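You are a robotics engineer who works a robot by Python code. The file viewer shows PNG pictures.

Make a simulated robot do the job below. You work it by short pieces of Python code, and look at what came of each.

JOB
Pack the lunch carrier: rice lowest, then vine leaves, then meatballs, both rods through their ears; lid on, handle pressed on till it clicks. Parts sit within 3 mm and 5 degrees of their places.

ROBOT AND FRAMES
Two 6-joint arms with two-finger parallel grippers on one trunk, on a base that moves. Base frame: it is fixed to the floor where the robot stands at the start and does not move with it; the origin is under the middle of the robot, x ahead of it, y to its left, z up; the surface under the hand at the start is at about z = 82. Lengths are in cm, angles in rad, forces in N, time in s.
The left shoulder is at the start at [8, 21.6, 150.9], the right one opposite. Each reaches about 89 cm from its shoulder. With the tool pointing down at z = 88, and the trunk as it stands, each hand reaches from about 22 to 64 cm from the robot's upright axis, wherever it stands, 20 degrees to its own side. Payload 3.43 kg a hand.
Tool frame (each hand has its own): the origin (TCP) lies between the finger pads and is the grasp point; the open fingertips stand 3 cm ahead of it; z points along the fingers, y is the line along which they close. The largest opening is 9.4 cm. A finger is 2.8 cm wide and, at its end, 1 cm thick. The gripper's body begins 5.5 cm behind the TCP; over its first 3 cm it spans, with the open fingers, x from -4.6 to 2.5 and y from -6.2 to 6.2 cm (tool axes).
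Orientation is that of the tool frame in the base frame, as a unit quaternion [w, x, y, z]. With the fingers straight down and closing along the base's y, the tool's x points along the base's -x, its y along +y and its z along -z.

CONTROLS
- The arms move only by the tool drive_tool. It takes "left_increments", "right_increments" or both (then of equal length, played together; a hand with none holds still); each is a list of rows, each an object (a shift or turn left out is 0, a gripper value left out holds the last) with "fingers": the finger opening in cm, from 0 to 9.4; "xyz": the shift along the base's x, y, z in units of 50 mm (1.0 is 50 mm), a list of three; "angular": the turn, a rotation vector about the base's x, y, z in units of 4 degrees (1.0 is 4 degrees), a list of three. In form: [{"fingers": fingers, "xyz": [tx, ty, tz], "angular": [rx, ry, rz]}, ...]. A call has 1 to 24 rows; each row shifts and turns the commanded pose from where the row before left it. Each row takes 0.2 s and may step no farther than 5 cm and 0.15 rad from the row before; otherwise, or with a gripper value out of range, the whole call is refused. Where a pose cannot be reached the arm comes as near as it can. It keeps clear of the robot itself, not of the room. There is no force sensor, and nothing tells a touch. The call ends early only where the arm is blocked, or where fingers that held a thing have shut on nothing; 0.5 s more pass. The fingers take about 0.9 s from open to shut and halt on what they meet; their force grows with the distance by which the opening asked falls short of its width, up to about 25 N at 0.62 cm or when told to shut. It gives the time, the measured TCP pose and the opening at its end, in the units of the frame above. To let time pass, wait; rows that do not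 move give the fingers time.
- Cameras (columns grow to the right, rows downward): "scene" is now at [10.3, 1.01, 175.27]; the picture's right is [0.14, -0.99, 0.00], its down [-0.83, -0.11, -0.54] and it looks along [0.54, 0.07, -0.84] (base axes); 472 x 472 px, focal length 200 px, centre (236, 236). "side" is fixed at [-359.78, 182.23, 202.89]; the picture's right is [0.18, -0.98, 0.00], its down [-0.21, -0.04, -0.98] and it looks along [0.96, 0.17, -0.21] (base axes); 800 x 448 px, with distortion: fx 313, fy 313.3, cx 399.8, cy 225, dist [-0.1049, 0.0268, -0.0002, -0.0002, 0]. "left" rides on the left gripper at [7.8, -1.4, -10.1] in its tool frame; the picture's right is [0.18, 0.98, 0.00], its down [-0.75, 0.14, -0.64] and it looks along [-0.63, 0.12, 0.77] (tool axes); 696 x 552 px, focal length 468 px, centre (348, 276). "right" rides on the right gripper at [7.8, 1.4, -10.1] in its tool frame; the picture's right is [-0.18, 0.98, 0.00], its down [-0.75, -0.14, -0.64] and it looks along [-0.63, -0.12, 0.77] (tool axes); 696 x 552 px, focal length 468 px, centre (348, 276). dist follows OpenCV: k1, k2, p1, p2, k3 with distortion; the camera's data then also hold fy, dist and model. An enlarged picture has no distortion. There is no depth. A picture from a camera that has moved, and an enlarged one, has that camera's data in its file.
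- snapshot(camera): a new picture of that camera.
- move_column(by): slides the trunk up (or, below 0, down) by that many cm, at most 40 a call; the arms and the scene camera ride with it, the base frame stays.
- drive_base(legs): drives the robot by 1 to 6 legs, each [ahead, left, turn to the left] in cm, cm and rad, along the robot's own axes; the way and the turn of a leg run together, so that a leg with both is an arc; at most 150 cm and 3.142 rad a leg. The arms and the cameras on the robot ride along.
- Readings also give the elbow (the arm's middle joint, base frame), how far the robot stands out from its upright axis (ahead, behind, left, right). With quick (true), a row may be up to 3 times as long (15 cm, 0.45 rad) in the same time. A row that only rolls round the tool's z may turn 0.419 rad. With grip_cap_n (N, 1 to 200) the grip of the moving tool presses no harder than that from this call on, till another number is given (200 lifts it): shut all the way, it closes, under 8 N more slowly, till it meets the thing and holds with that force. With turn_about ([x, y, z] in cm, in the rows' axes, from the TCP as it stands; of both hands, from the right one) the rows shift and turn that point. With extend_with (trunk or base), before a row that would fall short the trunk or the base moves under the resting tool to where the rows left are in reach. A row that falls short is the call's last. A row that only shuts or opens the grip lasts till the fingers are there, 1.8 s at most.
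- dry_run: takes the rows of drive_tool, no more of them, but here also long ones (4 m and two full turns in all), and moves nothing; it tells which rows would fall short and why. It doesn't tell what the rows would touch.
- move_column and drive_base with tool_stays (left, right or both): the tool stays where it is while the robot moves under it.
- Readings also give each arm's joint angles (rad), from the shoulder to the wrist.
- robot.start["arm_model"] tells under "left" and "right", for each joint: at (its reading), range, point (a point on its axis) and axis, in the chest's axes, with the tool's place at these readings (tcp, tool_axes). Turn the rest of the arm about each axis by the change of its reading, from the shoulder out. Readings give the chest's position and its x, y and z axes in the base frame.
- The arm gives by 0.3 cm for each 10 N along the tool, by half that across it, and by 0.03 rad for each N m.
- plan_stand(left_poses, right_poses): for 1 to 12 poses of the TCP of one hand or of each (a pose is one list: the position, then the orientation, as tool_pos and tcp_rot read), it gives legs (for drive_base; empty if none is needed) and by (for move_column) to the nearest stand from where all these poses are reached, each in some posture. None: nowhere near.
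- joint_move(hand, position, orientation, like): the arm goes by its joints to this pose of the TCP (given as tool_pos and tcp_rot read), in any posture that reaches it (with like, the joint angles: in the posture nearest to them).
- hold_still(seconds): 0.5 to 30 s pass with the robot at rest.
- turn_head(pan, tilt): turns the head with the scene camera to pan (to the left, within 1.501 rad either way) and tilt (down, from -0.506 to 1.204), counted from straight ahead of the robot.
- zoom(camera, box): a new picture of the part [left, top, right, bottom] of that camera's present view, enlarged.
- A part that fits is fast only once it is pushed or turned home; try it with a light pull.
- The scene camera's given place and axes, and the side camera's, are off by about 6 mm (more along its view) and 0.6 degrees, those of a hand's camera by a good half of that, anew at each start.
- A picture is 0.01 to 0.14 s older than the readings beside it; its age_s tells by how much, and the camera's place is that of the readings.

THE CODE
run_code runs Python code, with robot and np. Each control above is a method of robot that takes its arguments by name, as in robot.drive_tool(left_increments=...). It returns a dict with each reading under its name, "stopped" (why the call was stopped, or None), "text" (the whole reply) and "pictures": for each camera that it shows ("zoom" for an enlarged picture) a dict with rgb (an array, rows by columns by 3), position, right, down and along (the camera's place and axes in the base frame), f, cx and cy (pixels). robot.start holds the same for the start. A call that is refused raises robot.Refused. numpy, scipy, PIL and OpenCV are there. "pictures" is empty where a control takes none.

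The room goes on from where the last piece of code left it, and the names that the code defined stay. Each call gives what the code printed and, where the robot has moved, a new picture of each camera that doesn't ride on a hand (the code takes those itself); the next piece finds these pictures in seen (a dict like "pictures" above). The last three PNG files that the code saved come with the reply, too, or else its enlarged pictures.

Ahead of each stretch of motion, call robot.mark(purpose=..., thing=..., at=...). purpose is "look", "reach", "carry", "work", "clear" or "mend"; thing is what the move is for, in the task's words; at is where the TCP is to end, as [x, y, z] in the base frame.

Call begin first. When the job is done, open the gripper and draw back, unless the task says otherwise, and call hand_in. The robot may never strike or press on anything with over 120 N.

Request:
begin()

```text
The code runs in /workdir/runs/start0.
t: 0.0
left_tool_pos: [44.52, 37.48, 104.55]
left_tcp_rot: [-0.001, 0.0, 1.0, -0.001]
left_width: 9.4
left_joint angles: [0.41, 0.154, 0.0, 1.831, 0.0, -1.986, -0.41]
left_elbow: [16.55, 25.33, 115.64]
right_tool_pos: [59.27, -14.27, 104.53]
right_tcp_rot: [0.0, 0.0, 1.0, 0.0]
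right_width: 9.43
right_joint angles: [-0.143, 0.485, 0.0, 1.344, 0.0, -1.829, 0.143]
right_elbow: [27.92, -18.71, 120.61]
trunk travel left (down, up): [-84.0, 0.0]
robot x, y, heading: [0.29, 0.12, -0.002]
stands out: [63.9, 33.2, 43.6, 30.4]
chest position: [-0.02, -0.08, 150.91]
chest axes: [[1.0, 0.0, -0.0002], [0.0, 1.0, 0.0], [0.0002, 0.0, 1.0]]
head pan, tilt: [0.138, 0.995]
at 0 s; pictures: scene, side
```

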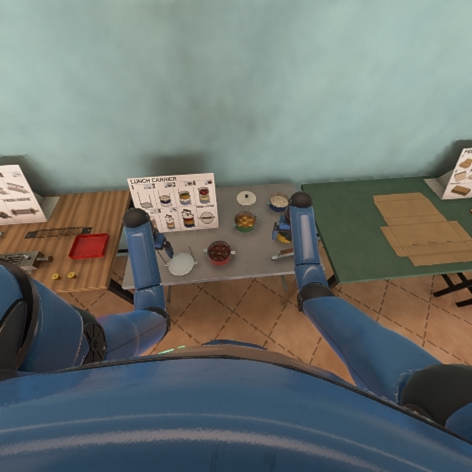

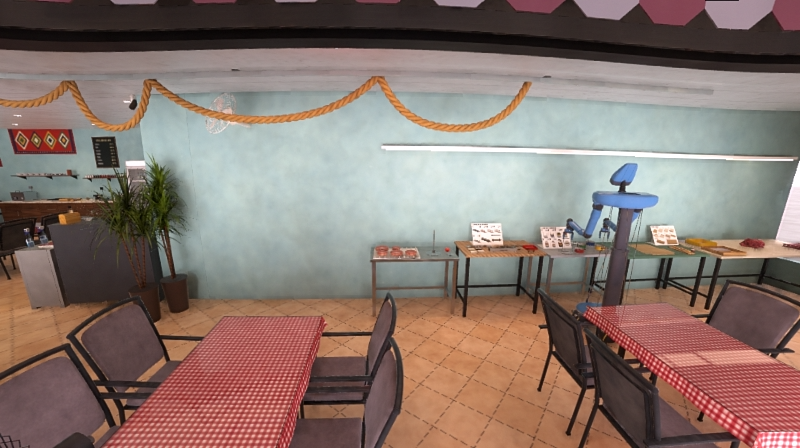

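```python
from PIL import Image
import json
def sv(p,name):
    Image.fromarray(p['rgb']).save(name)
z1=robot.zoom(camera='scene',box=[120,165,230,245])['pictures']['zoom']; sv(z1,'a.png')
z2=robot.zoom(camera='scene',box=[150,170,320,300])['pictures']['zoom']; sv(z2,'b.png')
print({k:v for k,v in z2.items() if k!='rgb'}, z2['rgb'].shape)
print(robot.start.keys())
print(robot.start['arm_model'])
```

```text
{'position': array([ 10.3 ,   1.01, 175.27]), 'right': array([ 0.137 , -0.9906,  0.    ]), 'down': array([-0.8306, -0.1149, -0.5449]), 'along': array([ 0.5398,  0.0746, -0.8385]), 'f': 556.3, 'cx': 238.8, 'cy': 238.8, 'age_s': 0.047} (472, 472, 3)
dict_keys(['stopped', 'text', 't', 'left_tool_pos', 'left_tcp_rot', 'left_width', 'left_joint angles', 'left_elbow', 'right_tool_pos', 'right_tcp_rot', 'right_width', 'right_joint angles', 'right_elbow', 'trunk travel left (down, up)', 'robot x, y, heading', 'stands out', 'chest position', 'chest axes', 'head pan, tilt', 'pictures', 'arm_model'])
{'left': {'at': [0.41015, 0.15446, 0.0, 1.83155, 0.0, -1.98601, -0.41015], 'range': [[-1.8675, 1.8675], [-1.15192, 2.16421], [0.0, 0.0], [0.03491, 2.56563], [-2.86234, 2.86234], [-2.00713, 2.00713], [-3.00197, 3.00197]], 'point': [[7.96, 21.56, 10.21], [7.96, 21.56, 0.02], [9.5, 22.22, -10.72], [16.44, 25.24, -35.22], [26.33, 29.54, -34.5], [44.45, 37.42, -25.79], [44.45, 37.42, -32.79]], 'axis': [[-0.0002, 0.0, 1.0], [0.3988, -0.917, 0.0001], [0.0, 0.0, 0.0], [0.3988, -0.917, 0.0001], [-0.8391, -0.3649, -0.4035], [0.3988, -0.917, 0.0], [-0.0002, -0.0001, 1.0]], 'slides': [False, False, False, False, False, False, False], 'tcp': [44.46, 37.42, -46.29], 'tool_axes': [[-1.0, -0.0001, -0.0002], [-0.0001, 1.0, 0.0001], [0.0002, 0.0001, -1.0]]}, 'right': {'at': [-0.14329, 0.48485, 0.0,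 1.3439, 0.0, -1.82876, 0.14312], 'range': [[-1.8675, 1.8675], [-1.15192, 2.16421], [0.0, 0.0], [0.03491, 2.56563], [-2.86234, 2.86234], [-2.00713, 2.00713], [-3.00197, 3.00197]], 'point': [[7.96, -21.57, 10.21], [7.96, -21.57, 0.02], [12.98, -20.85, -9.6], [27.93, -18.69, -30.32], [38.59, -17.15, -31.3], [59.26, -14.17, -25.78], [59.26, -14.17, -32.78]], 'axis': [[0.0002, 0.0, -1.0], [0.1428, -0.9898, 0.0], [0.0, 0.0, 0.0], [0.1428, -0.9898, 0.0], [0.9569, 0.138, 0.2553], [0.1427, -0.9898, 0.0001], [0.0002, 0.0, -1.0]], 'slides': [False, False, False, False, False, False, False], 'tcp': [59.26, -14.17, -46.28], 'tool_axes': [[-1.0, 0.0, -0.0002], [0.0, 1.0, 0.0], [0.0002, 0.0, -1.0]]}}
at 0 s; pictures: a.png, b.png
```

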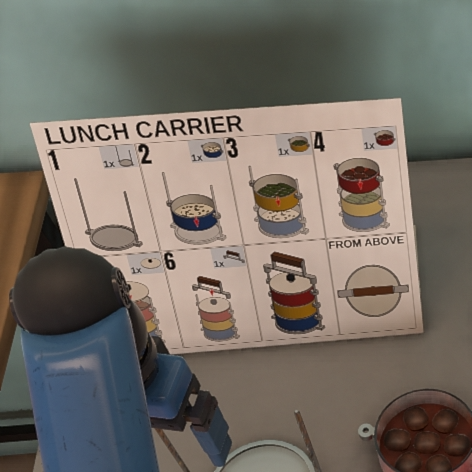

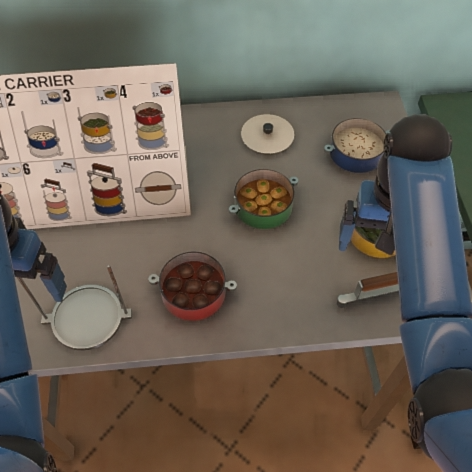

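```python
P={}
P['l0']=robot.snapshot(camera='left')['pictures']['left']; sv(P['l0'],'a.png')
P['r0']=robot.snapshot(camera='right')['pictures']['right']; sv(P['r0'],'b.png')
P['card']=robot.zoom(camera='scene',box=[160,175,220,235])['pictures']['zoom']; sv(P['card'],'c.png')
for k in P: print({a:v for a,v in P[k].items() if a!='rgb'})
```

```text
{'position': array([ 36.68,  35.92, 114.34]), 'right': array([-1.846e-01,  9.828e-01,  6.000e-04]), 'down': array([0.7535, 0.1411, 0.6421]), 'along': array([ 0.631 ,  0.1189, -0.7666]), 'f': 467.8, 'cx': 348.0, 'cy': 276.0, 'age_s': 0.036}
{'position': array([ 51.58, -12.62, 114.56]), 'right': array([ 0.1841,  0.9829, -0.0013]), 'down': array([ 0.7534, -0.1402,  0.6425]), 'along': array([ 0.6313, -0.1193, -0.7664]), 'f': 467.8, 'cx': 348.0, 'cy': 276.0, 'age_s': 0.034}
{'position': array([ 10.3 ,   1.01, 175.27]), 'right': array([ 0.137 , -0.9906,  0.    ]), 'down': array([-0.8306, -0.1149, -0.5449]), 'along': array([ 0.5398,  0.0746, -0.8385]), 'f': 1576.1, 'cx': 597.9, 'cy': 479.9, 'age_s': 0.047}
at 0 s; pictures: a.png, b.png, c.png
```

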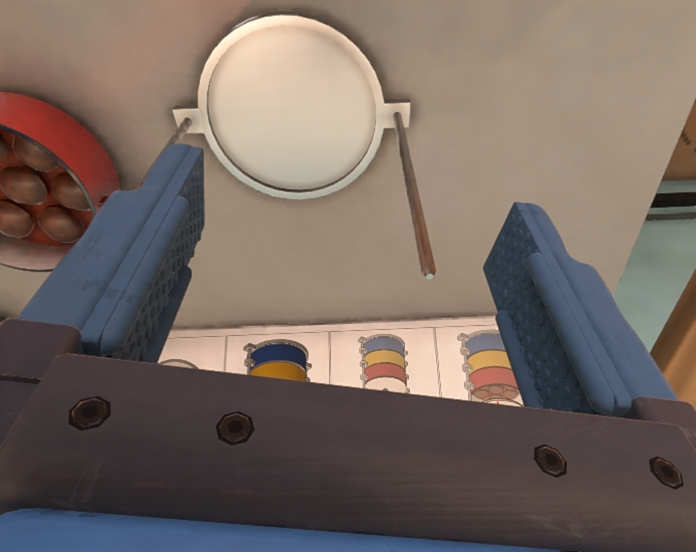

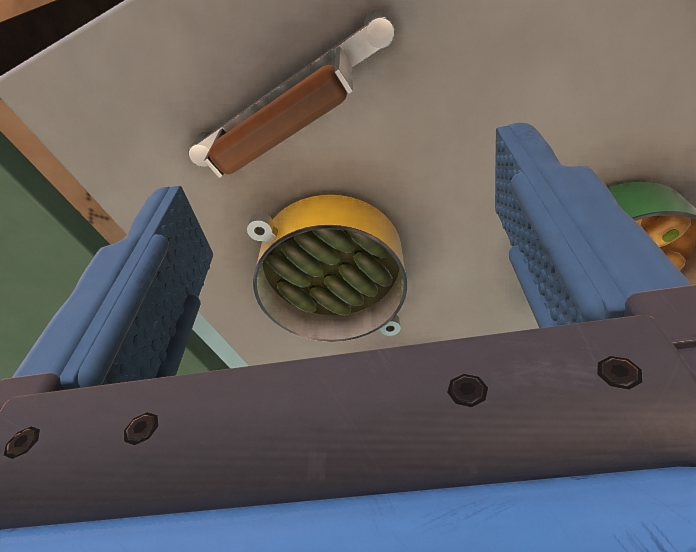

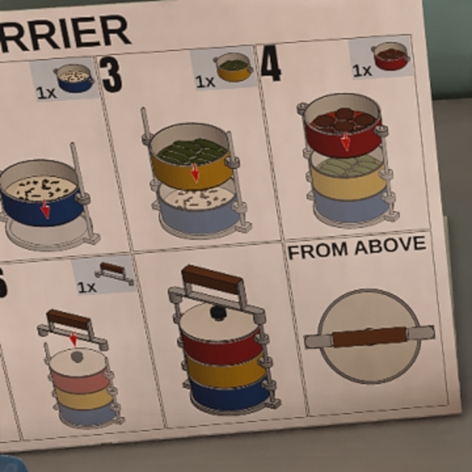

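```python
def zm(cam,box,name=None,key=None):
    p=robot.zoom(camera=cam,box=box)['pictures']['zoom']
    if name: sv(p,name)
    if key: P[key]=p
    return p
zm('left',[150,0,470,300],'a.png','lbase')
zm('right',[225,170,435,360],'b.png','ryel')
zm('right',[175,0,415,200],'c.png','rhan')
for k in ['lbase','ryel','rhan']: print({a:v for a,v in P[k].items() if a!='rgb'},P[k]['rgb'].shape)
```

```text
{'position': array([ 36.68,  35.92, 114.34]), 'right': array([-1.846e-01,  9.828e-01,  6.000e-04]), 'down': array([0.7535, 0.1411, 0.6421]), 'along': array([ 0.631 ,  0.1189, -0.7666]), 'f': 860.7, 'cx': 417.9, 'cy': 507.8, 'age_s': 0.036} (552, 696, 3)
{'position': array([ 51.58, -12.62, 114.56]), 'right': array([ 0.1841,  0.9829, -0.0013]), 'down': array([ 0.7534, -0.1402,  0.6425]), 'along': array([ 0.6313, -0.1193, -0.7664]), 'f': 1359.0, 'cx': 400.3, 'cy': 308.0, 'age_s': 0.034} (552, 696, 3)
{'position': array([ 51.58, -12.62, 114.56]), 'right': array([ 0.1841,  0.9829, -0.0013]), 'down': array([ 0.7534, -0.1402,  0.6425]), 'along': array([ 0.6313, -0.1193, -0.7664]), 'f': 1291.0, 'cx': 494.3, 'cy': 761.8, 'age_s': 0.034} (552, 696, 3)
at 0 s; pictures: a.png, b.png, c.png
```

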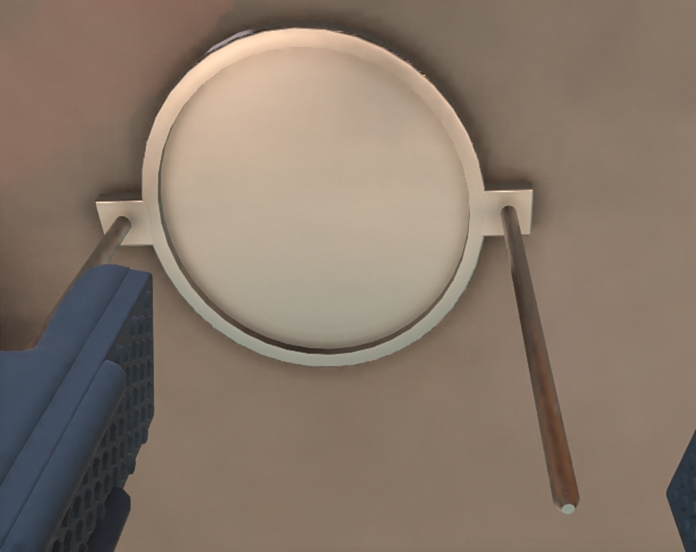

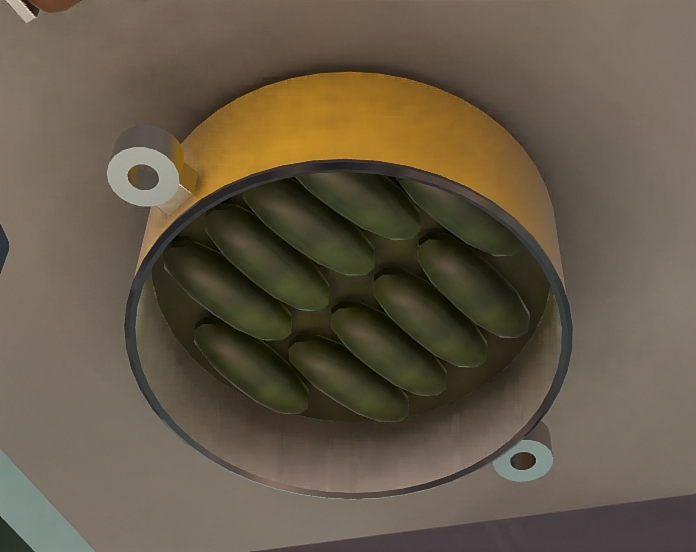

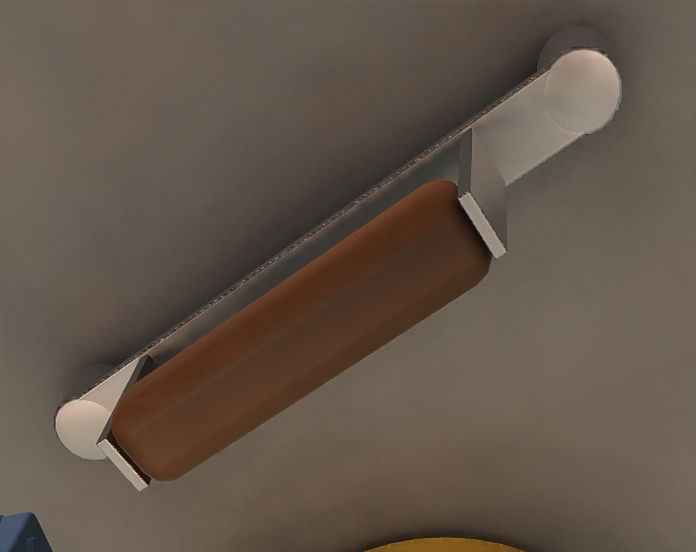

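```python
zm('scene',[150,232,210,292],'a.png','sbase')
zm('scene',[195,228,245,278],'b.png','sred')
zm('scene',[230,180,300,250],'c.png','sblue')
for k in ['sbase','sred','sblue']: print({a:v for a,v in P[k].items() if a!='rgb'},P[k]['rgb'].shape)
```

```text
{'position': array([ 10.3 ,   1.01, 175.27]), 'right': array([ 0.137 , -0.9906,  0.    ]), 'down': array([-0.8306, -0.1149, -0.5449]), 'along': array([ 0.5398,  0.0746, -0.8385]), 'f': 1576.1, 'cx': 676.5, 'cy': 31.5, 'age_s': 0.047} (472, 472, 3)
{'position': array([ 10.3 ,   1.01, 175.27]), 'right': array([ 0.137 , -0.9906,  0.    ]), 'down': array([-0.8306, -0.1149, -0.5449]), 'along': array([ 0.5398,  0.0746, -0.8385]), 'f': 1891.3, 'cx': 387.0, 'cy': 75.5, 'age_s': 0.047} (472, 472, 3)
{'position': array([ 10.3 ,   1.01, 175.27]), 'right': array([ 0.137 , -0.9906,  0.    ]), 'down': array([-0.8306, -0.1149, -0.5449]), 'along': array([ 0.5398,  0.0746, -0.8385]), 'f': 1350.9, 'cx': 40.5, 'cy': 377.6, 'age_s': 0.047} (472, 472, 3)
at 0 s; pictures: a.png, b.png, c.png
```

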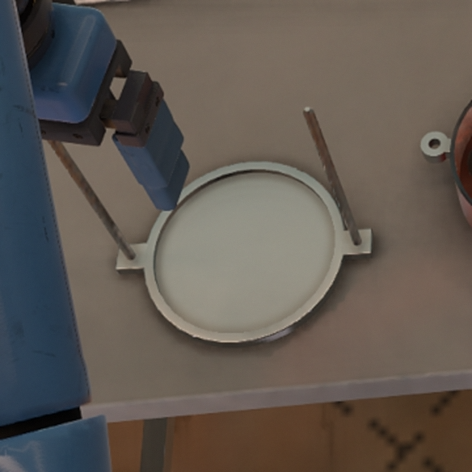

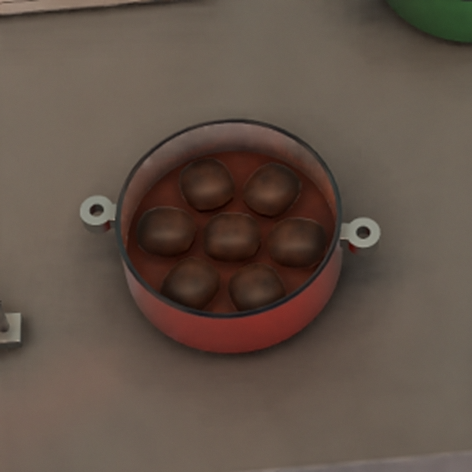

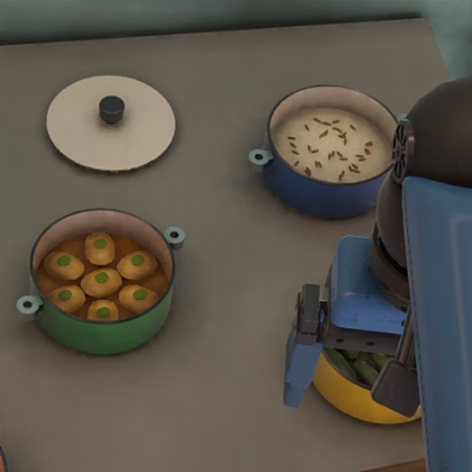

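```python
import cv2
from scipy.optimize import least_squares
from scipy.spatial.transform import Rotation as Rot
np.set_printoptions(precision=3,suppress=True,linewidth=160)
def ray(p,u,v):
    d=p['along']+p['right']*(u-p['cx'])/p['f']+p['down']*(v-p['cy'])/p['f']
    return np.array(p['position'],float),d/np.linalg.norm(d)
def onz(p,u,v,z):
    o,d=ray(p,u,v); return o+d*(z-o[2])/d[2]
def proj(p,X):
    X=np.atleast_2d(X)-p['position']
    w=X@p['along']
    return np.stack([p['cx']+p['f']*(X@p['right'])/w,p['cy']+p['f']*(X@p['down'])/w],-1)
def tri(*obs):
    A=np.zeros((3,3));b=np.zeros(3);R=[]
    for p,u,v in obs:
        o,d=ray(p,u,v);M=np.eye(3)-np.outer(d,d);A+=M;b+=M@o;R.append((o,M))
    X=np.linalg.solve(A,b)
    return X,[round(float(np.linalg.norm(M@(X-o))),2) for o,M in R]
print('rod base R',tri((P['lbase'],124,222),(P['sbase'],357,242)))
print('rod base L',tri((P['lbase'],509,211),(P['sbase'],131,257)))
for z in (82,82.5,83):
    print(z,onz(P['lbase'],124,222,z),onz(P['lbase'],509,211,z),onz(P['sbase'],357,242,z),onz(P['sbase'],131,257,z))
for z in (96,97,98,99,100,101,102):
    print('tip',z,onz(P['lbase'],568,509,z),onz(P['sbase'],307,109,z))
for z in (86,87,88):
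    print('red',z,onz(P['sred'],96,210,z),onz(P['sred'],363,232,z))
    print('yel',z,onz(P['ryel'],143,177,z),onz(P['ryel'],523,461,z))
    print('blue',z,onz(P['sblue'],260,157,z),onz(P['sblue'],335,135,z))
    print('green',z,onz(P['sblue'],28,305,z),onz(P['sblue'],175,235,z))
    print('lid',z-3,onz(P['sblue'],111,104,z-3),onz(P['sblue'],111,123,z-3))
    print('han',z-2,onz(P['rhan'],582,91,z-2),onz(P['rhan'],84,430,z-2))
```

```text
rod base R (array([51.014, 27.418, 82.729]), [0.02, 0.02])
rod base L (array([47.953, 41.481, 82.785]), [0.04, 0.04])
82 [51.326 27.223 82.   ] [48.19  41.625 82.   ] [51.353 27.628 82.   ] [48.316 41.822 82.   ]
82.5 [51.1   27.358 82.5  ] [48.012 41.536 82.5  ] [51.132 27.485 82.5  ] [48.113 41.603 82.5  ]
83 [50.873 27.492 83.   ] [47.834 41.448 83.   ] [50.912 27.342 83.   ] [47.909 41.384 83.   ]
tip 96 [51.05  42.879 96.   ] [53.067 28.602 96.   ]
tip 97 [50.266 42.499 97.   ] [52.528 28.254 97.   ]
tip 98 [49.483 42.12  98.   ] [51.988 27.906 98.   ]
tip 99 [48.699 41.74  99.   ] [51.449 27.558 99.   ]
tip 100 [ 47.916  41.361 100.   ] [ 50.909  27.209 100.   ]
tip 101 [ 47.132  40.982 101.   ] [ 50.37   26.861 101.   ]
tip 102 [ 46.349  40.602 102.   ] [ 49.83   26.513 102.   ]
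red 86 [57.075 23.28  86.   ] [57.717  8.856 86.   ]
yel 86 [ 69.646 -22.687  86.   ] [ 81.726 -14.527  86.   ]
blue 86 [93.398 -7.041 86.   ] [ 96.941 -13.54   86.   ]
green 86 [74.633 10.932 86.   ] [83.583 -0.35  86.   ]
lid 83 [100.927   6.861  83.   ] [98.518  6.598 83.   ]
han 84 [ 58.588 -12.056  84.   ] [ 64.024 -25.606  84.   ]
red 87 [56.551 23.03  87.   ] [57.186  8.768 87.   ]
yel 87 [ 69.014 -22.334  87.   ] [ 80.671 -14.46   87.   ]
blue 87 [92.467 -6.95  87.   ] [ 95.97  -13.377  87.   ]
green 87 [73.913 10.821 87.   ] [82.762 -0.335 87.   ]
lid 84 [99.944  6.798 84.   ] [97.562  6.537 84.   ]
han 85 [ 58.359 -12.074  85.   ] [ 63.617 -25.181  85.   ]
red 88 [56.027 22.781 88.   ] [56.655  8.681 88.   ]
yel 88 [ 68.381 -21.982  88.   ] [ 79.615 -14.393  88.   ]
blue 88 [91.536 -6.86  88.   ] [ 94.999 -13.214  88.   ]
green 88 [73.192 10.71  88.   ] [81.941 -0.32  88.   ]
lid 85 [98.962  6.734 85.   ] [96.606  6.476 85.   ]
han 86 [ 58.13  -12.093  86.   ] [ 63.21  -24.756  86.   ]
at 0 s; pictures: none, as the robot has not moved
```

```python
zm('side',[520,150,700,330],'a.png','side1')
zm('side',[535,210,635,270],'b.png','side2')
zm('scene',[100,230,360,400],'c.png','sfloor')
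S=robot.start['pictures']['scene']
for uv in [(122,289),(330,269),(295,183),(215,187)]:
    print(uv,onz(S,*uv,82))
```

```text
(122, 289) [33.289 58.696 82.   ]
(330, 269) [ 57.254 -40.084  82.   ]
(295, 183) [117.729 -24.062  82.   ]
(215, 187) [106.647  28.319  82.   ]
at 0 s; pictures: a.png, b.png, c.png
```

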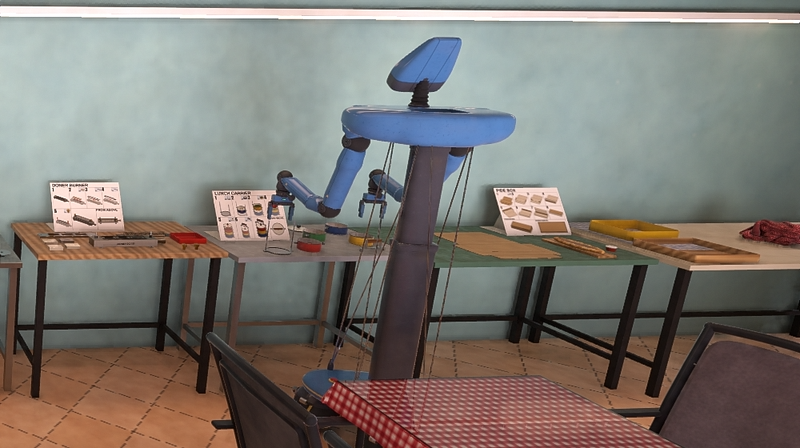

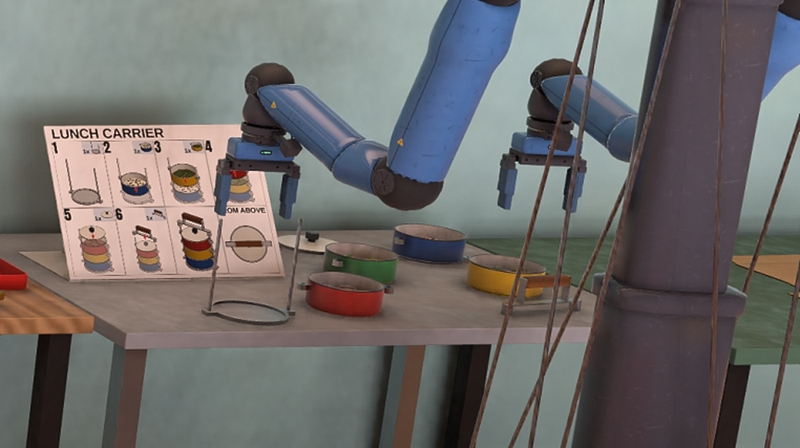

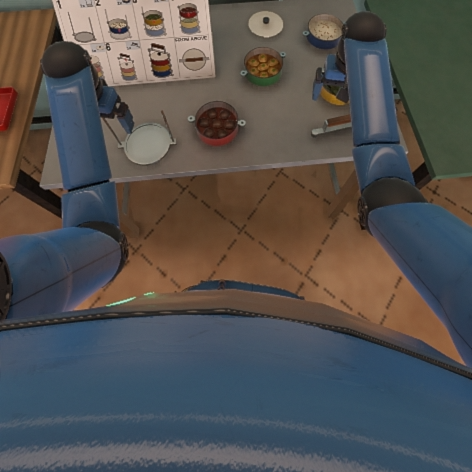

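```python
zm('side',[560,215,670,335],'a.png','side3')
p=P['side3']
for X in [(0,0,82),(0,10,82),(0,20,82),(0,-10,82),(0,30,20),(0,0,20),(30,0,20)]:
    print(X,proj(p,np.array(X,float)))
p=P['sfloor']
for uv in [(40,190),(115,180),(350,160),(408,153)]:
    print(uv,onz(p,*uv,82))
print(onz(p,135,235,0),onz(p,335,218,0),onz(p,240,281,25))
p=P['side2']
for X in [(51,27.4,82.7),(51,27.4,100),(47.95,41.5,82.7),(47.95,41.5,100),(57,16,82),(57,16,87),(96,-13.4,87),(61,-18.6,82),(61,-18.6,88),(98.5,6.6,82),(98.5,6.6,85)]:
    print(X,proj(p,np.array(X,float)))
def quat(psi,tilt=None):
    R=Rot.from_euler('z',psi,degrees=True)*Rot.from_quat([0,1,0,0])
    if tilt is not None: R=R*Rot.from_rotvec(np.radians(tilt))
    q=R.as_quat(); return [q[3],q[0],q[1],q[2]]
poses=[[91,-15.9,88.5]+quat(116),[44,33.2,89]+quat(102),[44,33.2,104]+quat(102),[72.2,-13.9,88.5]+quat(34),[51.6,15.8,88.5]+quat(92),[98.5,6.6,86]+quat(60),[61,-18.6,89]+quat(112),[49.5,34.4,108]+quat(102)]
print(robot.plan_stand(right_poses=poses))
```

```text
(0, 0, 82) [[377.444 193.457]]
(0, 10, 82) [[342.648 191.504]]
(0, 20, 82) [[308.199 189.571]]
(0, -10, 82) [[412.59 195.43]]
(0, 30, 20) [[249.738 363.824]]
(0, 0, 20) [[348.885 371.964]]
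(30, 0, 20) [[308.033 329.013]]
(40, 190) [32.985 58.554 82.   ]
(115, 180) [38.25  40.094 82.   ]
(350, 160) [ 52.465 -21.576  82.   ]
(408, 153) [ 56.739 -37.47   82.   ]
[39.034 56.73   0.   ] [ 59.242 -33.992   0.   ] [24.639  5.552 25.   ]
(51, 27.4, 82.7) [[289.271 319.489]]
(51, 27.4, 100) [[301.102 225.951]]
(47.95, 41.5, 82.7) [[210.139 320.404]]
(47.95, 41.5, 100) [[221.24 226.75]]
(57, 16, 82) [[344.767 316.592]]
(57, 16, 87) [[348.278 289.999]]
(96, -13.4, 87) [[432.595 240.169]]
(61, -18.6, 82) [[545.28  320.169]]
(61, -18.6, 88) [[550.166 288.084]]
(98.5, 6.6, 82) [[313.187 256.424]]
(98.5, 6.6, 85) [[315.061 241.798]]
{'stopped': None, 'text': 'legs: None\nby: None', 'legs': None, 'by': None, 'pictures': {}}
at 0 s; pictures: scene, side, a.png
```

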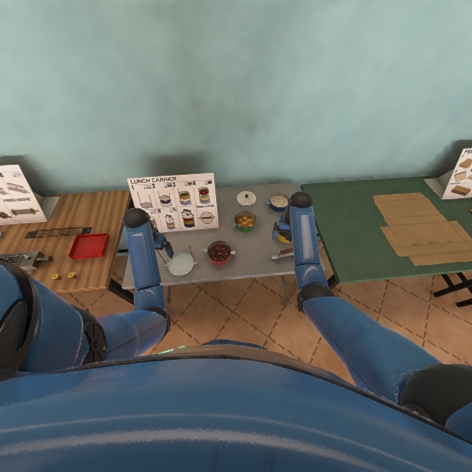

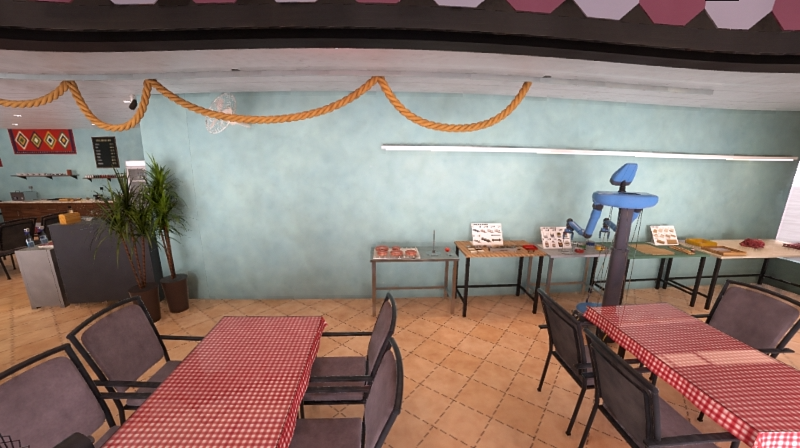

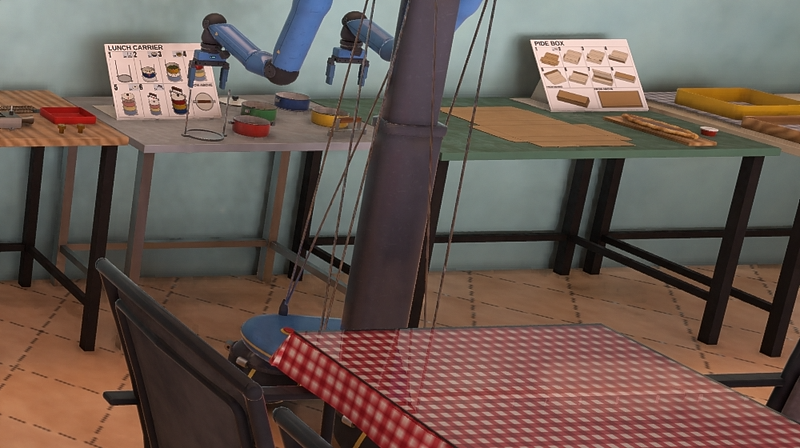

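```python
AM=robot.start['arm_model']
def fk(hand,q):
    m=AM[hand]; R=np.eye(3); t=np.zeros(3); pts=[]
    for i in range(7):
        pt=np.array(m['point'][i]); pts.append(R@pt+t)
        ax=np.array(m['axis'][i])
        if np.linalg.norm(ax)<0.5: continue
        Ri=Rot.from_rotvec(ax/np.linalg.norm(ax)*(q[i]-m['at'][i])).as_matrix()
        t=t+R@(pt-Ri@pt); R=R@Ri
    return R@np.array(m['tcp'])+t, R@np.array(m['tool_axes']).T, np.array(pts)
m=AM['right']; pt=np.array(m['point'])
u=pt[3]-pt[1]; f_=pt[5]-pt[3]
L1=np.linalg.norm(u);L2=np.linalg.norm(f_)
a1=np.arctan2(np.hypot(*u[:2]),-u[2])-m['at'][1]
a2=np.arctan2(np.hypot(*f_[:2]),-f_[2])-m['at'][1]-m['at'][3]
print(L1,L2,a1,a2)
def ikdown(X,psi,stand,hand='right'):
    x,y,th,h=stand; s=-1 if hand=='right' else 1
    S=np.array([x,y])+np.array([[np.cos(th),-np.sin(th)],[np.sin(th),np.cos(th)]])@np.array([7.96,21.57*s])
    d=np.array(X[:2])-S; r=np.linalg.norm(d); dz=X[2]+20.5-h
    D=np.hypot(r,dz); slack=L1+L2-D
    c=np.clip((D*D-L1*L1-L2*L2)/(2*L1*L2),-1,1); e=np.arccos(c)
    b=np.arctan2(r,-dz)-np.arctan2(L2*np.sin(e),L1+L2*np.cos(e))
    q1=b-a1; q3=b+e-a2-q1; az=np.arctan2(d[1],d[0])
    return np.array([s*(az-th),q1,0,q3,0,-(q1+q3),s*(np.radians(psi)-az)]),slack,r
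print(ikdown([59.26,-14.17,104.6],0,(0,0,0,150.9)))
T={'blue':([91,-15.9,88.5],116),'bl_up':([91,-15.9,97],116),'low':([44,33.2,89],102),'high':([44,33.2,106],102),'yel':([72.2,-13.9,88.5],34),'yel_up':([72.2,-13.9,99],34),'red':([51.6,15.8,88.5],92),'red_up':([51.6,15.8,108],92),'lid':([98.5,6.6,86],60),'han':([61,-18.6,89],112),'han_up':([61,-18.6,97],112),'top':([49.5,34.4,109],102)}
for st in [(30,0,0.0,150.9),(30,0,0.5,150.9),(30,-2,0.8,150.9),(32,-5,0.6,150.9),(32,-8,0.6,140)]:
    print(st)
    for k,(X,psi) in T.items():
        q,s,r=ikdown(X,psi,st); print('  ',k,q,round(s,1),round(r,1))
```

```text
36.43639526627188 31.978287946667812 0.10200935995597227 -0.11550104136896322
(array([-0.143,  0.485,  0.   ,  1.344,  0.   , -1.829,  0.143]), np.float64(10.517446664033493), np.float64(51.83097529470191))
(30, 0, 0.0, 150.9)
   blue [-0.106  0.681  0.     0.48   0.    -1.16  -1.918] 0.6 53.3
   bl_up [-0.106  0.533  0.     1.025  0.    -1.559 -1.918] 5.5 53.3
   low [-1.461  0.824  0.     0.218  0.    -1.042 -0.319] -0.5 55.1
   high [-1.461  0.593  0.     1.206  0.    -1.799 -0.319] 8.2 55.1
   yel [-0.22  -0.003  0.     1.512  0.    -1.509 -0.373] 13.8 35.1
   yel_up [-0.22  -0.006  0.     1.845  0.    -1.839 -0.373] 21.3 35.1
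   red [-1.221  0.132  0.     1.351  0.    -1.483 -0.385] 10.6 39.8
   red_up [-1.221  0.186  0.     1.903  0.    -2.089 -0.385] 22.8 39.8
   lid [-0.436  0.882  0.     0.218  0.    -1.099 -0.612] -11.8 66.8
   han [-0.128 -0.329  0.     1.83   0.    -1.501 -1.827] 20.9 23.2
   han_up [-0.128 -0.343  0.     2.091  0.    -1.748 -1.827] 27.7 23.2
   top [-1.367  0.673  0.     1.158  0.    -1.831 -0.413] 7.4 57.1
(30, 0, 0.5, 150.9)
   blue [ 0.518  0.253  0.     1.19   0.    -1.442 -2.043] 7.9 43.7
   bl_up [ 0.518  0.225  0.     1.495  0.    -1.721 -2.043] 13.4 43.7
   low [-1.14   0.413  0.     0.965  0.    -1.378 -0.141] 4.7 48.4
   high [-1.14   0.395  0.     1.532  0.    -1.927 -0.141] 14.2 48.4
   yel [ 0.451 -0.281  0.     1.777  0.    -1.496 -0.545] 19.7 24.9
   yel_up [ 0.451 -0.289  0.     2.113  0.    -1.824 -0.545] 28.3 24.9
   red [-0.933 -0.11   0.     1.625  0.    -1.515 -0.172] 16.2 31.2
   red_up [-0.933 -0.035  0.     2.173  0.    -2.138 -0.172] 30.0 31.2
   lid [ 0.099  0.795  0.     0.218  0.    -1.012 -0.646] -2.7 55.6
   han [ 0.75  -0.575  0.     1.977  0.    -1.402 -2.204] 24.7 14.1
   han_up [ 0.75  -0.613  0.     2.249  0.    -1.636 -2.204] 32.2 14.1
   top [-1.027  0.449  0.     1.544  0.    -1.993 -0.253] 14.4 49.6
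(30, -2, 0.8, 150.9)
   blue [ 0.914  0.146  0.     1.333  0.    -1.479 -2.139] 10.3 40.2
   bl_up [ 0.914  0.129  0.     1.622  0.    -1.751 -2.139] 16.1 40.2
   low [-0.927  0.294  0.     1.147  0.    -1.44  -0.053] 7.2 45.1
   high [-0.927  0.304  0.     1.669  0.    -1.974 -0.053] 17.2 45.1
   yel [ 0.921 -0.377  0.     1.848  0.    -1.471 -0.715] 21.4 21.3
   yel_up [ 0.921 -0.393  0.     2.189  0.    -1.796 -0.715] 30.5 21.3
   red [-0.749 -0.221  0.     1.728  0.    -1.506 -0.056] 18.5 27.1
   red_up [-0.749 -0.147  0.     2.286  0.    -2.139 -0.056] 33.2 27.1
   lid [ 0.439  0.591  0.     0.558  0.    -1.149 -0.686] 1.0 50.7
   han [ 1.43  -0.622  0.     1.997  0.    -1.376 -2.585] 25.2 12.4
   han_up [ 1.43  -0.667  0.     2.271  0.    -1.604 -2.585] 32.8 12.4
   top [-0.804  0.349  0.     1.702  0.    -2.051 -0.176] 17.9 45.7
(32, -5, 0.6, 150.9)
   blue [ 0.54   0.149  0.     1.33   0.    -1.478 -1.965] 10.3 40.3
   bl_up [ 0.54   0.131  0.     1.62   0.    -1.751 -1.965] 16.1 40.3
   low [-1.101  0.57   0.     0.702  0.    -1.272 -0.079] 2.0 51.9
   high [-1.101  0.495  0.     1.371  0.    -1.866 -0.079] 11.0 51.9
   yel [ 0.397 -0.362  0.     1.838  0.    -1.476 -0.391] 21.1 21.9
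   yel_up [ 0.397 -0.376  0.     2.178  0.    -1.801 -0.391] 30.1 21.9
   red [-0.946 -0.03   0.     1.541  0.    -1.512 -0.06 ] 14.4 34.1
   red_up [-0.946  0.041  0.     2.086  0.    -2.128 -0.06 ] 27.6 34.1
   lid [ 0.119  0.779  0.     0.218  0.    -0.997 -0.566] -1.4 53.9
   han [ 0.628 -0.678  0.     2.018  0.    -1.341 -1.983] 25.8 10.3
   han_up [ 0.628 -0.732  0.     2.294  0.    -1.562 -1.983] 33.5 10.3
   top [-0.994  0.537  0.     1.398  0.    -1.934 -0.186] 11.5 52.7
(32, -8, 0.6, 140)
   blue [ 0.466  0.146  0.     1.676  0.    -1.822 -1.891] 17.3 40.6
   bl_up [ 0.466  0.206  0.     1.872  0.    -2.078 -1.891] 22.0 40.6
   low [-1.094  0.582  0.     1.033  0.    -1.616 -0.086] 5.6 54.9
   high [-1.094  0.673  0.     1.416  0.    -2.089 -0.086] 11.9 54.9
   yel [ 0.267 -0.351  0.     2.173  0.    -1.821 -0.261] 30.0 22.7
   yel_up [ 0.267 -0.246  0.     2.441  0.    -2.194 -0.261] 37.8 22.7
   red [-0.948  0.05   0.     1.793  0.    -1.844 -0.058] 20.1 37.1
   red_up [-0.948  0.293  0.     2.157  0.    -2.45  -0.058] 29.6 37.1
   lid [ 0.071  0.613  0.     0.884  0.    -1.498 -0.518] 3.8 55.3
   han [ 0.342 -0.728  0.     2.384  0.    -1.656 -1.697] 36.1 10.6
   han_up [ 0.342 -0.698  0.     2.626  0.    -1.928 -1.697] 43.5 10.6
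   top [-0.993  0.731  0.     1.408  0.    -2.139 -0.187] 11.7 55.7
at 0 s; pictures: none, as the robot has not moved
```

```python
def Rq(q): return Rot.from_quat([q[1],q[2],q[3],q[0]]).as_matrix()
def Rz(a): return Rot.from_euler('z',a).as_matrix()
CAM={}
for h,k in (('left','l0'),('right','r0')):
    R=Rq(robot.start[h+'_tcp_rot']); t=np.array(robot.start[h+'_tool_pos']); p=P[k]
    CAM[h]=(R.T@(p['position']-t), R.T@np.stack([p['right'],p['down'],p['along']],1))
    print(h,CAM[h])
print('card',onz(P['l0'],200,330,82),onz(P['l0'],480,315,82),onz(P['sfloor'],214,77,82))
for z in (100,105,110): print(onz(S,214,172,z),onz(S,127,178,z))
mask=np.zeros((552,696),np.uint8)
cv2.fillPoly(mask,[np.array([(0,0),(696,0),(696,400),(680,400),(600,270),(530,200),(512,200),(482,268),(498,330),(520,402),(160,362),(205,240),(205,147),(168,142),(138,190),(110,190),(15,318),(0,318)])],1)
mask[0,:]=0;mask[:,0]=0;mask[:,-1]=0
dist=cv2.distanceTransform(mask,cv2.DIST_L2,5)-cv2.distanceTransform(1-mask,cv2.DIST_L2,5)
stand=(28,0,0.5,150.9)
Rs=Rz(stand[2]); ts=np.array([stand[0],stand[1],stand[3]])
def campose(h,X,R):
    c=X+R@CAM[h][0]; A=R@CAM[h][1]
    return dict(position=c,right=A[:,0],down=A[:,1],along=A[:,2],f=467.8,cx=348,cy=276)
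rL=np.array([47.95,41.5]);rR=np.array([51.0,27.4]);C0=(rL+rR)/2
tgt=np.array([[*rL,100],[*rL,103],[*rR,100],[*rR,103],[*rL,83],[*rL,92],[*rR,83],[55,35.6,102],[44,33.2,102]])
from scipy.optimize import differential_evolution
def evalq(v,verbose=False):
    q=[v[0],v[1],0,v[2],v[3],v[4],v[5]]
    X,R,pts=fk('left',q); X=Rs@X+ts;R=Rs@R;pts=pts@Rs.T+ts
    cp=campose('left',X,R)
    w=(tgt-cp['position'])@cp['along']
    if w.min()<3: return 1e4-w.min()
    uv=proj(cp,tgt); uc=np.clip(uv,[0,0],[695,551])
    dm=dist[uc[:,1].astype(int),uc[:,0].astype(int)]-np.linalg.norm(uv-uc,axis=1)
    g=np.array([[0,5.7,3],[0,-5.7,3],[-4.6,6.2,-5.5],[-4.6,-6.2,-5.5],[2.5,6.2,-5.5],[2.5,-6.2,-5.5],[10,0,-10]])@R.T+X
    arm=np.linspace(pts[3],pts[5],6)
    dg=np.linalg.norm(g[:,:2]-C0,axis=1).min(); da=np.linalg.norm(arm[:,:2]-np.array([45,33.5]),axis=1).min()
    d=cp['position']-np.array([*C0,100]); az=np.degrees(np.arctan2(d[1],d[0])); el=np.degrees(np.arcsin(d[2]/np.linalg.norm(d)))
    c=np.maximum(0,30-dm).sum()+20*max(0,17-dg)+20*max(0,19-da)+20*max(0,96-g[:,2].min())+0.4*abs(az-115)+0.5*abs(el-30)+0.5*np.linalg.norm(d)+4*np.abs(np.array(q)-AM['left']['at']).sum()
    if verbose: print('q',np.array(q),'X',X,'toolz',R[:,2],'cam',cp['position'],'az,el',az,el,'dg,da',dg,da,'\n',uv.round().tolist(),dm,'elbow',pts[3],'wrist',pts[5])
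    return c
for seed in range(2):
    r=differential_evolution(evalq,[(0.3,1.8),(-1,1.2),(0.4,2.4),(-1.6,1.6),(-1.95,-0.5),(-2.9,2.9)],seed=seed,maxiter=60,popsize=15,polish=False)
    print(r.fun); evalq(r.x,True)
```

```text
left (array([ 7.86 , -1.58 , -9.771]), array([[ 0.185, -0.752, -0.633],
       [ 0.983,  0.14 ,  0.12 ],
       [-0.002, -0.644,  0.765]]))
right (array([  7.69,   1.65, -10.03]), array([[-0.184, -0.753, -0.631],
       [ 0.983, -0.14 , -0.119],
       [ 0.001, -0.642,  0.766]]))
card [72.928 27.715 82.   ] [65.791 54.428 82.   ] [74.724 20.363 82.   ]
[ 99.791  25.936 100.   ] [ 88.321  72.505 100.   ]
[ 93.846  24.28  105.   ] [ 83.138  67.756 105.   ]
[ 87.902  22.624 110.   ] [ 77.956  63.007 110.   ]
49.86496947035512
q [ 1.22  -0.101  0.     1.896  1.136 -1.946 -2.771] X [ 37.864  51.274 108.419] toolz [ 0.875 -0.142 -0.463] cam [ 28.661  59.869 109.507] az,el 129.3120178153424 16.139372601646283 dg,da 18.76237181646265 21.74814343625798 
 [[252.0, 198.0], [291.0, 229.0], [231.0, 304.0], [258.0, 326.0], [40.0, 30.0], [150.0, 117.0], [82.0, 182.0], [308.0, 233.0], [204.0, 333.0]] [ 47.     87.     45.938  47.788  30.     32.975  28.56  104.     30.56 ] elbow [ 24.659  22.757 114.488] wrist [ 19.933  54.185 117.919]
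58.87860614780354
q [ 1.197  0.528  0.     0.745  1.145 -1.944  2.306] X [ 36.694  65.874 103.289] toolz [ 0.9   -0.351 -0.26 ] cam [ 31.129  76.49  107.297] az,el 113.57639926333694 9.0384586066269 dg,da 29.464301339287235 25.34612167492199 
 [[415.0, 287.0], [452.0, 288.0], [438.0, 318.0], [465.0, 319.0], [238.0, 283.0], [326.0, 285.0], [299.0, 311.0], [452.0, 250.0], [446.0, 364.0]] [71.544 35.953 56.726 30.166 45.741 97.    67.    36.15  30.591] elbow [ 21.946  44.033 121.485] wrist [ 18.254  73.066 108.629]
at 0 s; pictures: none, as the robot has not moved
```

```python
def Rdown(psi,tilt=None): return Rq(quat(psi,tilt))
ST=dict(robot.start)
def upd(r):
    for k,v in r.items():
        if k not in('pictures','text'): ST[k]=v
    return r
def cur(h): return np.array(ST[h+'_tool_pos'],float),Rq(ST[h+'_tcp_rot'])
def rows_from(poses,fingers=None):
    rows=[]
    for i in range(1,len(poses)):
        (X0,R0),(X1,R1)=poses[i-1],poses[i]
        r={'xyz':((X1-X0)/5).tolist(),'angular':(np.degrees(Rot.from_matrix(R1@R0.T).as_rotvec())/4).tolist()}
        if fingers is not None: r['fingers']=float(fingers)
        rows.append(r)
    return rows
def ease(n,a=0.25):
    t=(np.arange(400)+.5)/400; v=np.minimum(1,np.minimum(t,1-t)/a); s=np.r_[0,np.cumsum(v)]; s/=s[-1]
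    return np.interp(np.linspace(0,1,n+1),np.linspace(0,1,401),s)
def path(wps,n=None,vmax=3.5,wmax=0.13,smooth=0.0,a=0.25):
    # wps: list of (X,R); polyline with rounded corners, eased
    D=[];Q=[]
    R0=wps[0][1]
    V=[np.r_[X,Rot.from_matrix(R@R0.T).as_rotvec()] for X,R in wps]
    cost=lambda d:np.maximum(np.linalg.norm(d[...,:3],axis=-1)/vmax,np.linalg.norm(d[...,3:],axis=-1)/wmax)
    s=np.r_[0,np.cumsum([max(cost(V[i+1]-V[i]),1e-6) for i in range(len(V)-1)])]
    g=np.linspace(0,s[-1],800); W=np.stack([np.interp(g,s,np.array(V)[:,j]) for j in range(6)],1)
    if smooth>0:
        k=max(1,int(smooth/vmax/s[-1]*800)); Wp=np.r_[np.repeat(W[:1],2*k,0),W,np.repeat(W[-1:],2*k,0)]
        W=np.stack([np.convolve(Wp[:,j],np.ones(2*k+1)/(2*k+1),'valid') for j in range(6)],1)
    g=np.r_[0,np.cumsum(cost(np.diff(W,axis=0))+1e-12)]
    if n is None: n=max(1,int(np.ceil(g[-1]/(1-a))))
    e=ease(n,a)*g[-1]; O=np.stack([np.interp(e,g,W[:,j]) for j in range(6)],1)
    return [(o[:3],Rot.from_rotvec(o[3:]).as_matrix()@R0) for o in O]
def chk(rows): return len(rows),round(max(np.linalg.norm(r['xyz']) for r in rows)*5,2),round(max(np.radians(np.linalg.norm(r['angular'])*4) for r in rows),3)
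def torobot(X,R): return Rs.T@(np.array(X,float)-np.array([stand[0],stand[1],0])),Rs.T@R
qa=np.array(AM['left']['at']);qb=np.array([1.22,-0.101,0,1.896,1.136,-1.946,-2.771])
LP=[]
for s in ease(22,0.15):
    X,R,_=fk('left',qa+(qb-qa)*s); LP.append((X+[0,0,150.9],R))
g=np.array([[x,y,3] for x in(-1.4,1.4) for y in(-5.7,5.7)]+[[x,y,-5.5] for x in(-4.6,2.5) for y in(-6.2,6.2)])
print([ (round((g@R.T+X)[:,2].min(),1),round(np.linalg.norm(g@R.T+X-[*rL,100],axis=1).min(),1)) for X,R in LP])
Lrows=rows_from(LP); print(chk(Lrows))
look=torobot([92.7,-19.5,98],Rdown(116)); print(look[0])
Rrows=rows_from(path([cur('right'),look],n=22,a=0.2)); print(chk(Rrows))
print(robot.dry_run(left_increments=Lrows,right_increments=Rrows)['text'])
for seq in (['blue','bl_up','high','low'],['yel_up','yel'],['han_up','han','han_up'],['red']):
    wp=[cur('right')]+[torobot(T[k][0],Rdown(T[k][1])) for k in seq]
    rr=rows_from(wp)
    ll=rows_from([LP[0],LP[7],LP[14],LP[22]])
    z={'xyz':[0,0,0]}
    print(seq,robot.dry_run(left_increments=ll+[z]*len(rr),right_increments=[z]*3+rr)['text'])
```

```text
[(np.float64(101.6), np.float64(3.1)), (np.float64(101.5), np.float64(3.0)), (np.float64(101.2), np.float64(2.9)), (np.float64(100.6), np.float64(2.8)), (np.float64(100.1), np.float64(2.6)), (np.float64(99.6), np.float64(2.6)), (np.float64(99.3), np.float64(2.5)), (np.float64(99.2), np.float64(2.6)), (np.float64(99.2), np.float64(2.7)), (np.float64(99.4), np.float64(3.0)), (np.float64(99.8), np.float64(3.4)), (np.float64(100.3), np.float64(4.1)), (np.float64(100.3), np.float64(4.9)), (np.float64(100.1), np.float64(5.2)), (np.float64(100.1), np.float64(5.9)), (np.float64(100.1), np.float64(6.8)), (np.float64(100.1), np.float64(8.0)), (np.float64(100.3), np.float64(9.3)), (np.float64(100.6), np.float64(10.8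)), (np.float64(101.0), np.float64(12.3)), (np.float64(101.5), np.float64(13.6)), (np.float64(101.8), np.float64(14.4)), (np.float64(101.9), np.float64(14.7))]
(22, np.float64(0.88), np.float64(0.132))
[ 47.431 -48.132  98.   ]
(22, np.float64(2.07), np.float64(0.087))
every row is in reach
['blue', 'bl_up', 'high', 'low'] right hand would fall short: row 6, 7 (row 6: the arm would meet the robot's body; short by 6.9 cm and 0.017 rad; no clear posture reaches the last pose from here; it does with the base 0.0 cm ahead and 10.0 to the left; it does with the tool turned by [0.454, 0.244, 0.0] rad about the base axes; with extend_with the robot looks for a place from which the rows are in reach)
['yel_up', 'yel'] every row is in reach
['han_up', 'han', 'han_up'] right hand would fall short: row 4, 5, 6 (row 4: the arm would meet the robot's body; short by 7.5 cm and 0.244 rad; no clear posture reaches the last pose from here; it does with the base -10.0 cm ahead and 0.0 to the left; it does with the tool turned by [-0.524, 0.052, 0.0] rad about the base axes; with extend_with the robot looks for a place from which the rows are in reach)
['red'] every row is in reach
at 0 s; pictures: scene, side
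```

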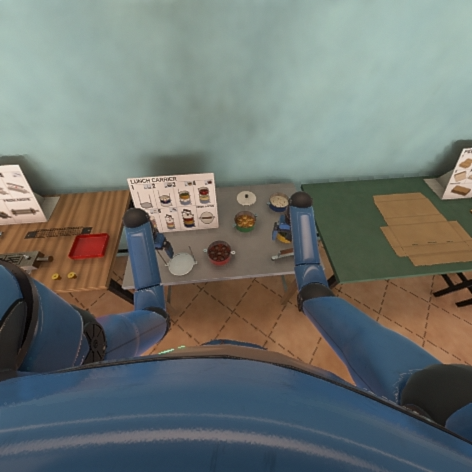

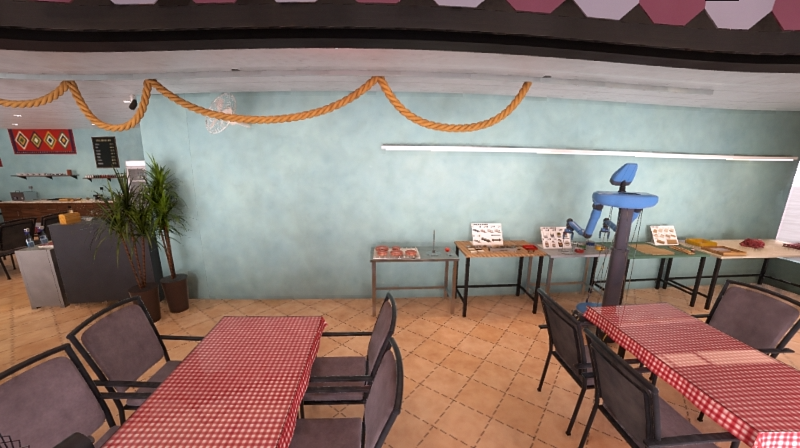

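```python
def setstand(s):
    global stand,Rs,ts
    stand=s; Rs=Rz(s[2]); ts=np.array([s[0],s[1],s[3]])
def lrows_to(qb,n=3):
    L=[]
    for s in np.linspace(0,1,n+1):
        X,R,_=fk('left',qa+(np.array(qb)-qa)*s); L.append((X+[0,0,150.9],R))
    return rows_from(L)
z={'xyz':[0,0,0]}
def test(seq,ll):
    wp=[cur('right')]+[torobot(T[k][0],Rdown(T[k][1])) for k in seq]
    rr=rows_from(wp)
    return robot.dry_run(left_increments=ll+[z]*len(rr),right_increments=[z]*len(ll)+rr)['text'][:135]
qfar=qa.copy(); qfar[0]=1.6;qfar[1]=0.6;qfar[3]=1.3;qfar[5]=-1.9
ll=lrows_to(qfar)
for s in [(28,0,0.5,150.9),(24,0,0.5,150.9),(24,4,0.4,150.9),(28,4,0.2,150.9),(20,2,0.6,150.9)]:
    setstand(s); print(s)
    for seq in (['high','low'],['han_up','han'],['blue']):
        print('  ',seq,test(seq,ll))
```

```text
(28, 0, 0.5, 150.9)
   ['high', 'low'] right hand would fall short: row 4, 5 (row 4: the arm would meet the robot's body; short by 5.3 cm and 0.14 rad; no clear posture reach
   ['han_up', 'han'] right hand would fall short: row 4, 5 (row 4: the arm would meet the robot's body; short by 7.5 cm and 0.244 rad; no clear posture reac
   ['blue'] every row is in reach
(24, 0, 0.5, 150.9)
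   ['high', 'low'] right hand would fall short: row 4, 5 (row 4: the arm would meet the robot's body; short by 1.2 cm and 0.035 rad; no clear posture reac
   ['han_up', 'han'] right hand would fall short: row 4, 5 (row 4: the arm would meet the robot's body; short by 5.5 cm and 0.192 rad; no clear posture reac
   ['blue'] every row is in reach
(24, 4, 0.4, 150.9)
   ['high', 'low'] right hand would fall short: row 4, 5 (row 4: the arm would meet the robot's body; short by 4.2 cm and 0.122 rad; no clear posture reac
   ['han_up', 'han'] right hand would fall short: row 4, 5 (row 4: the arm would meet the robot's body; short by 4.2 cm and 0.157 rad; no clear posture reac
   ['blue'] every row is in reach
(28, 4, 0.2, 150.9)
   ['high', 'low'] right hand would fall short: row 4, 5 (row 4: the arm would meet the robot's body; short by 14.8 cm and 0.419 rad; no clear posture rea
   ['han_up', 'han'] every row is in reach
   ['blue'] every row is in reach
(20, 2, 0.6, 150.9)
   ['high', 'low'] every row is in reach
   ['han_up', 'han'] right hand would fall short: row 4, 5 (row 4: the arm would meet the robot's body; short by 8.2 cm and 0.244 rad; no clear posture reac
   ['blue'] every row is in reach
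at 0 s; pictures: scene, side
```

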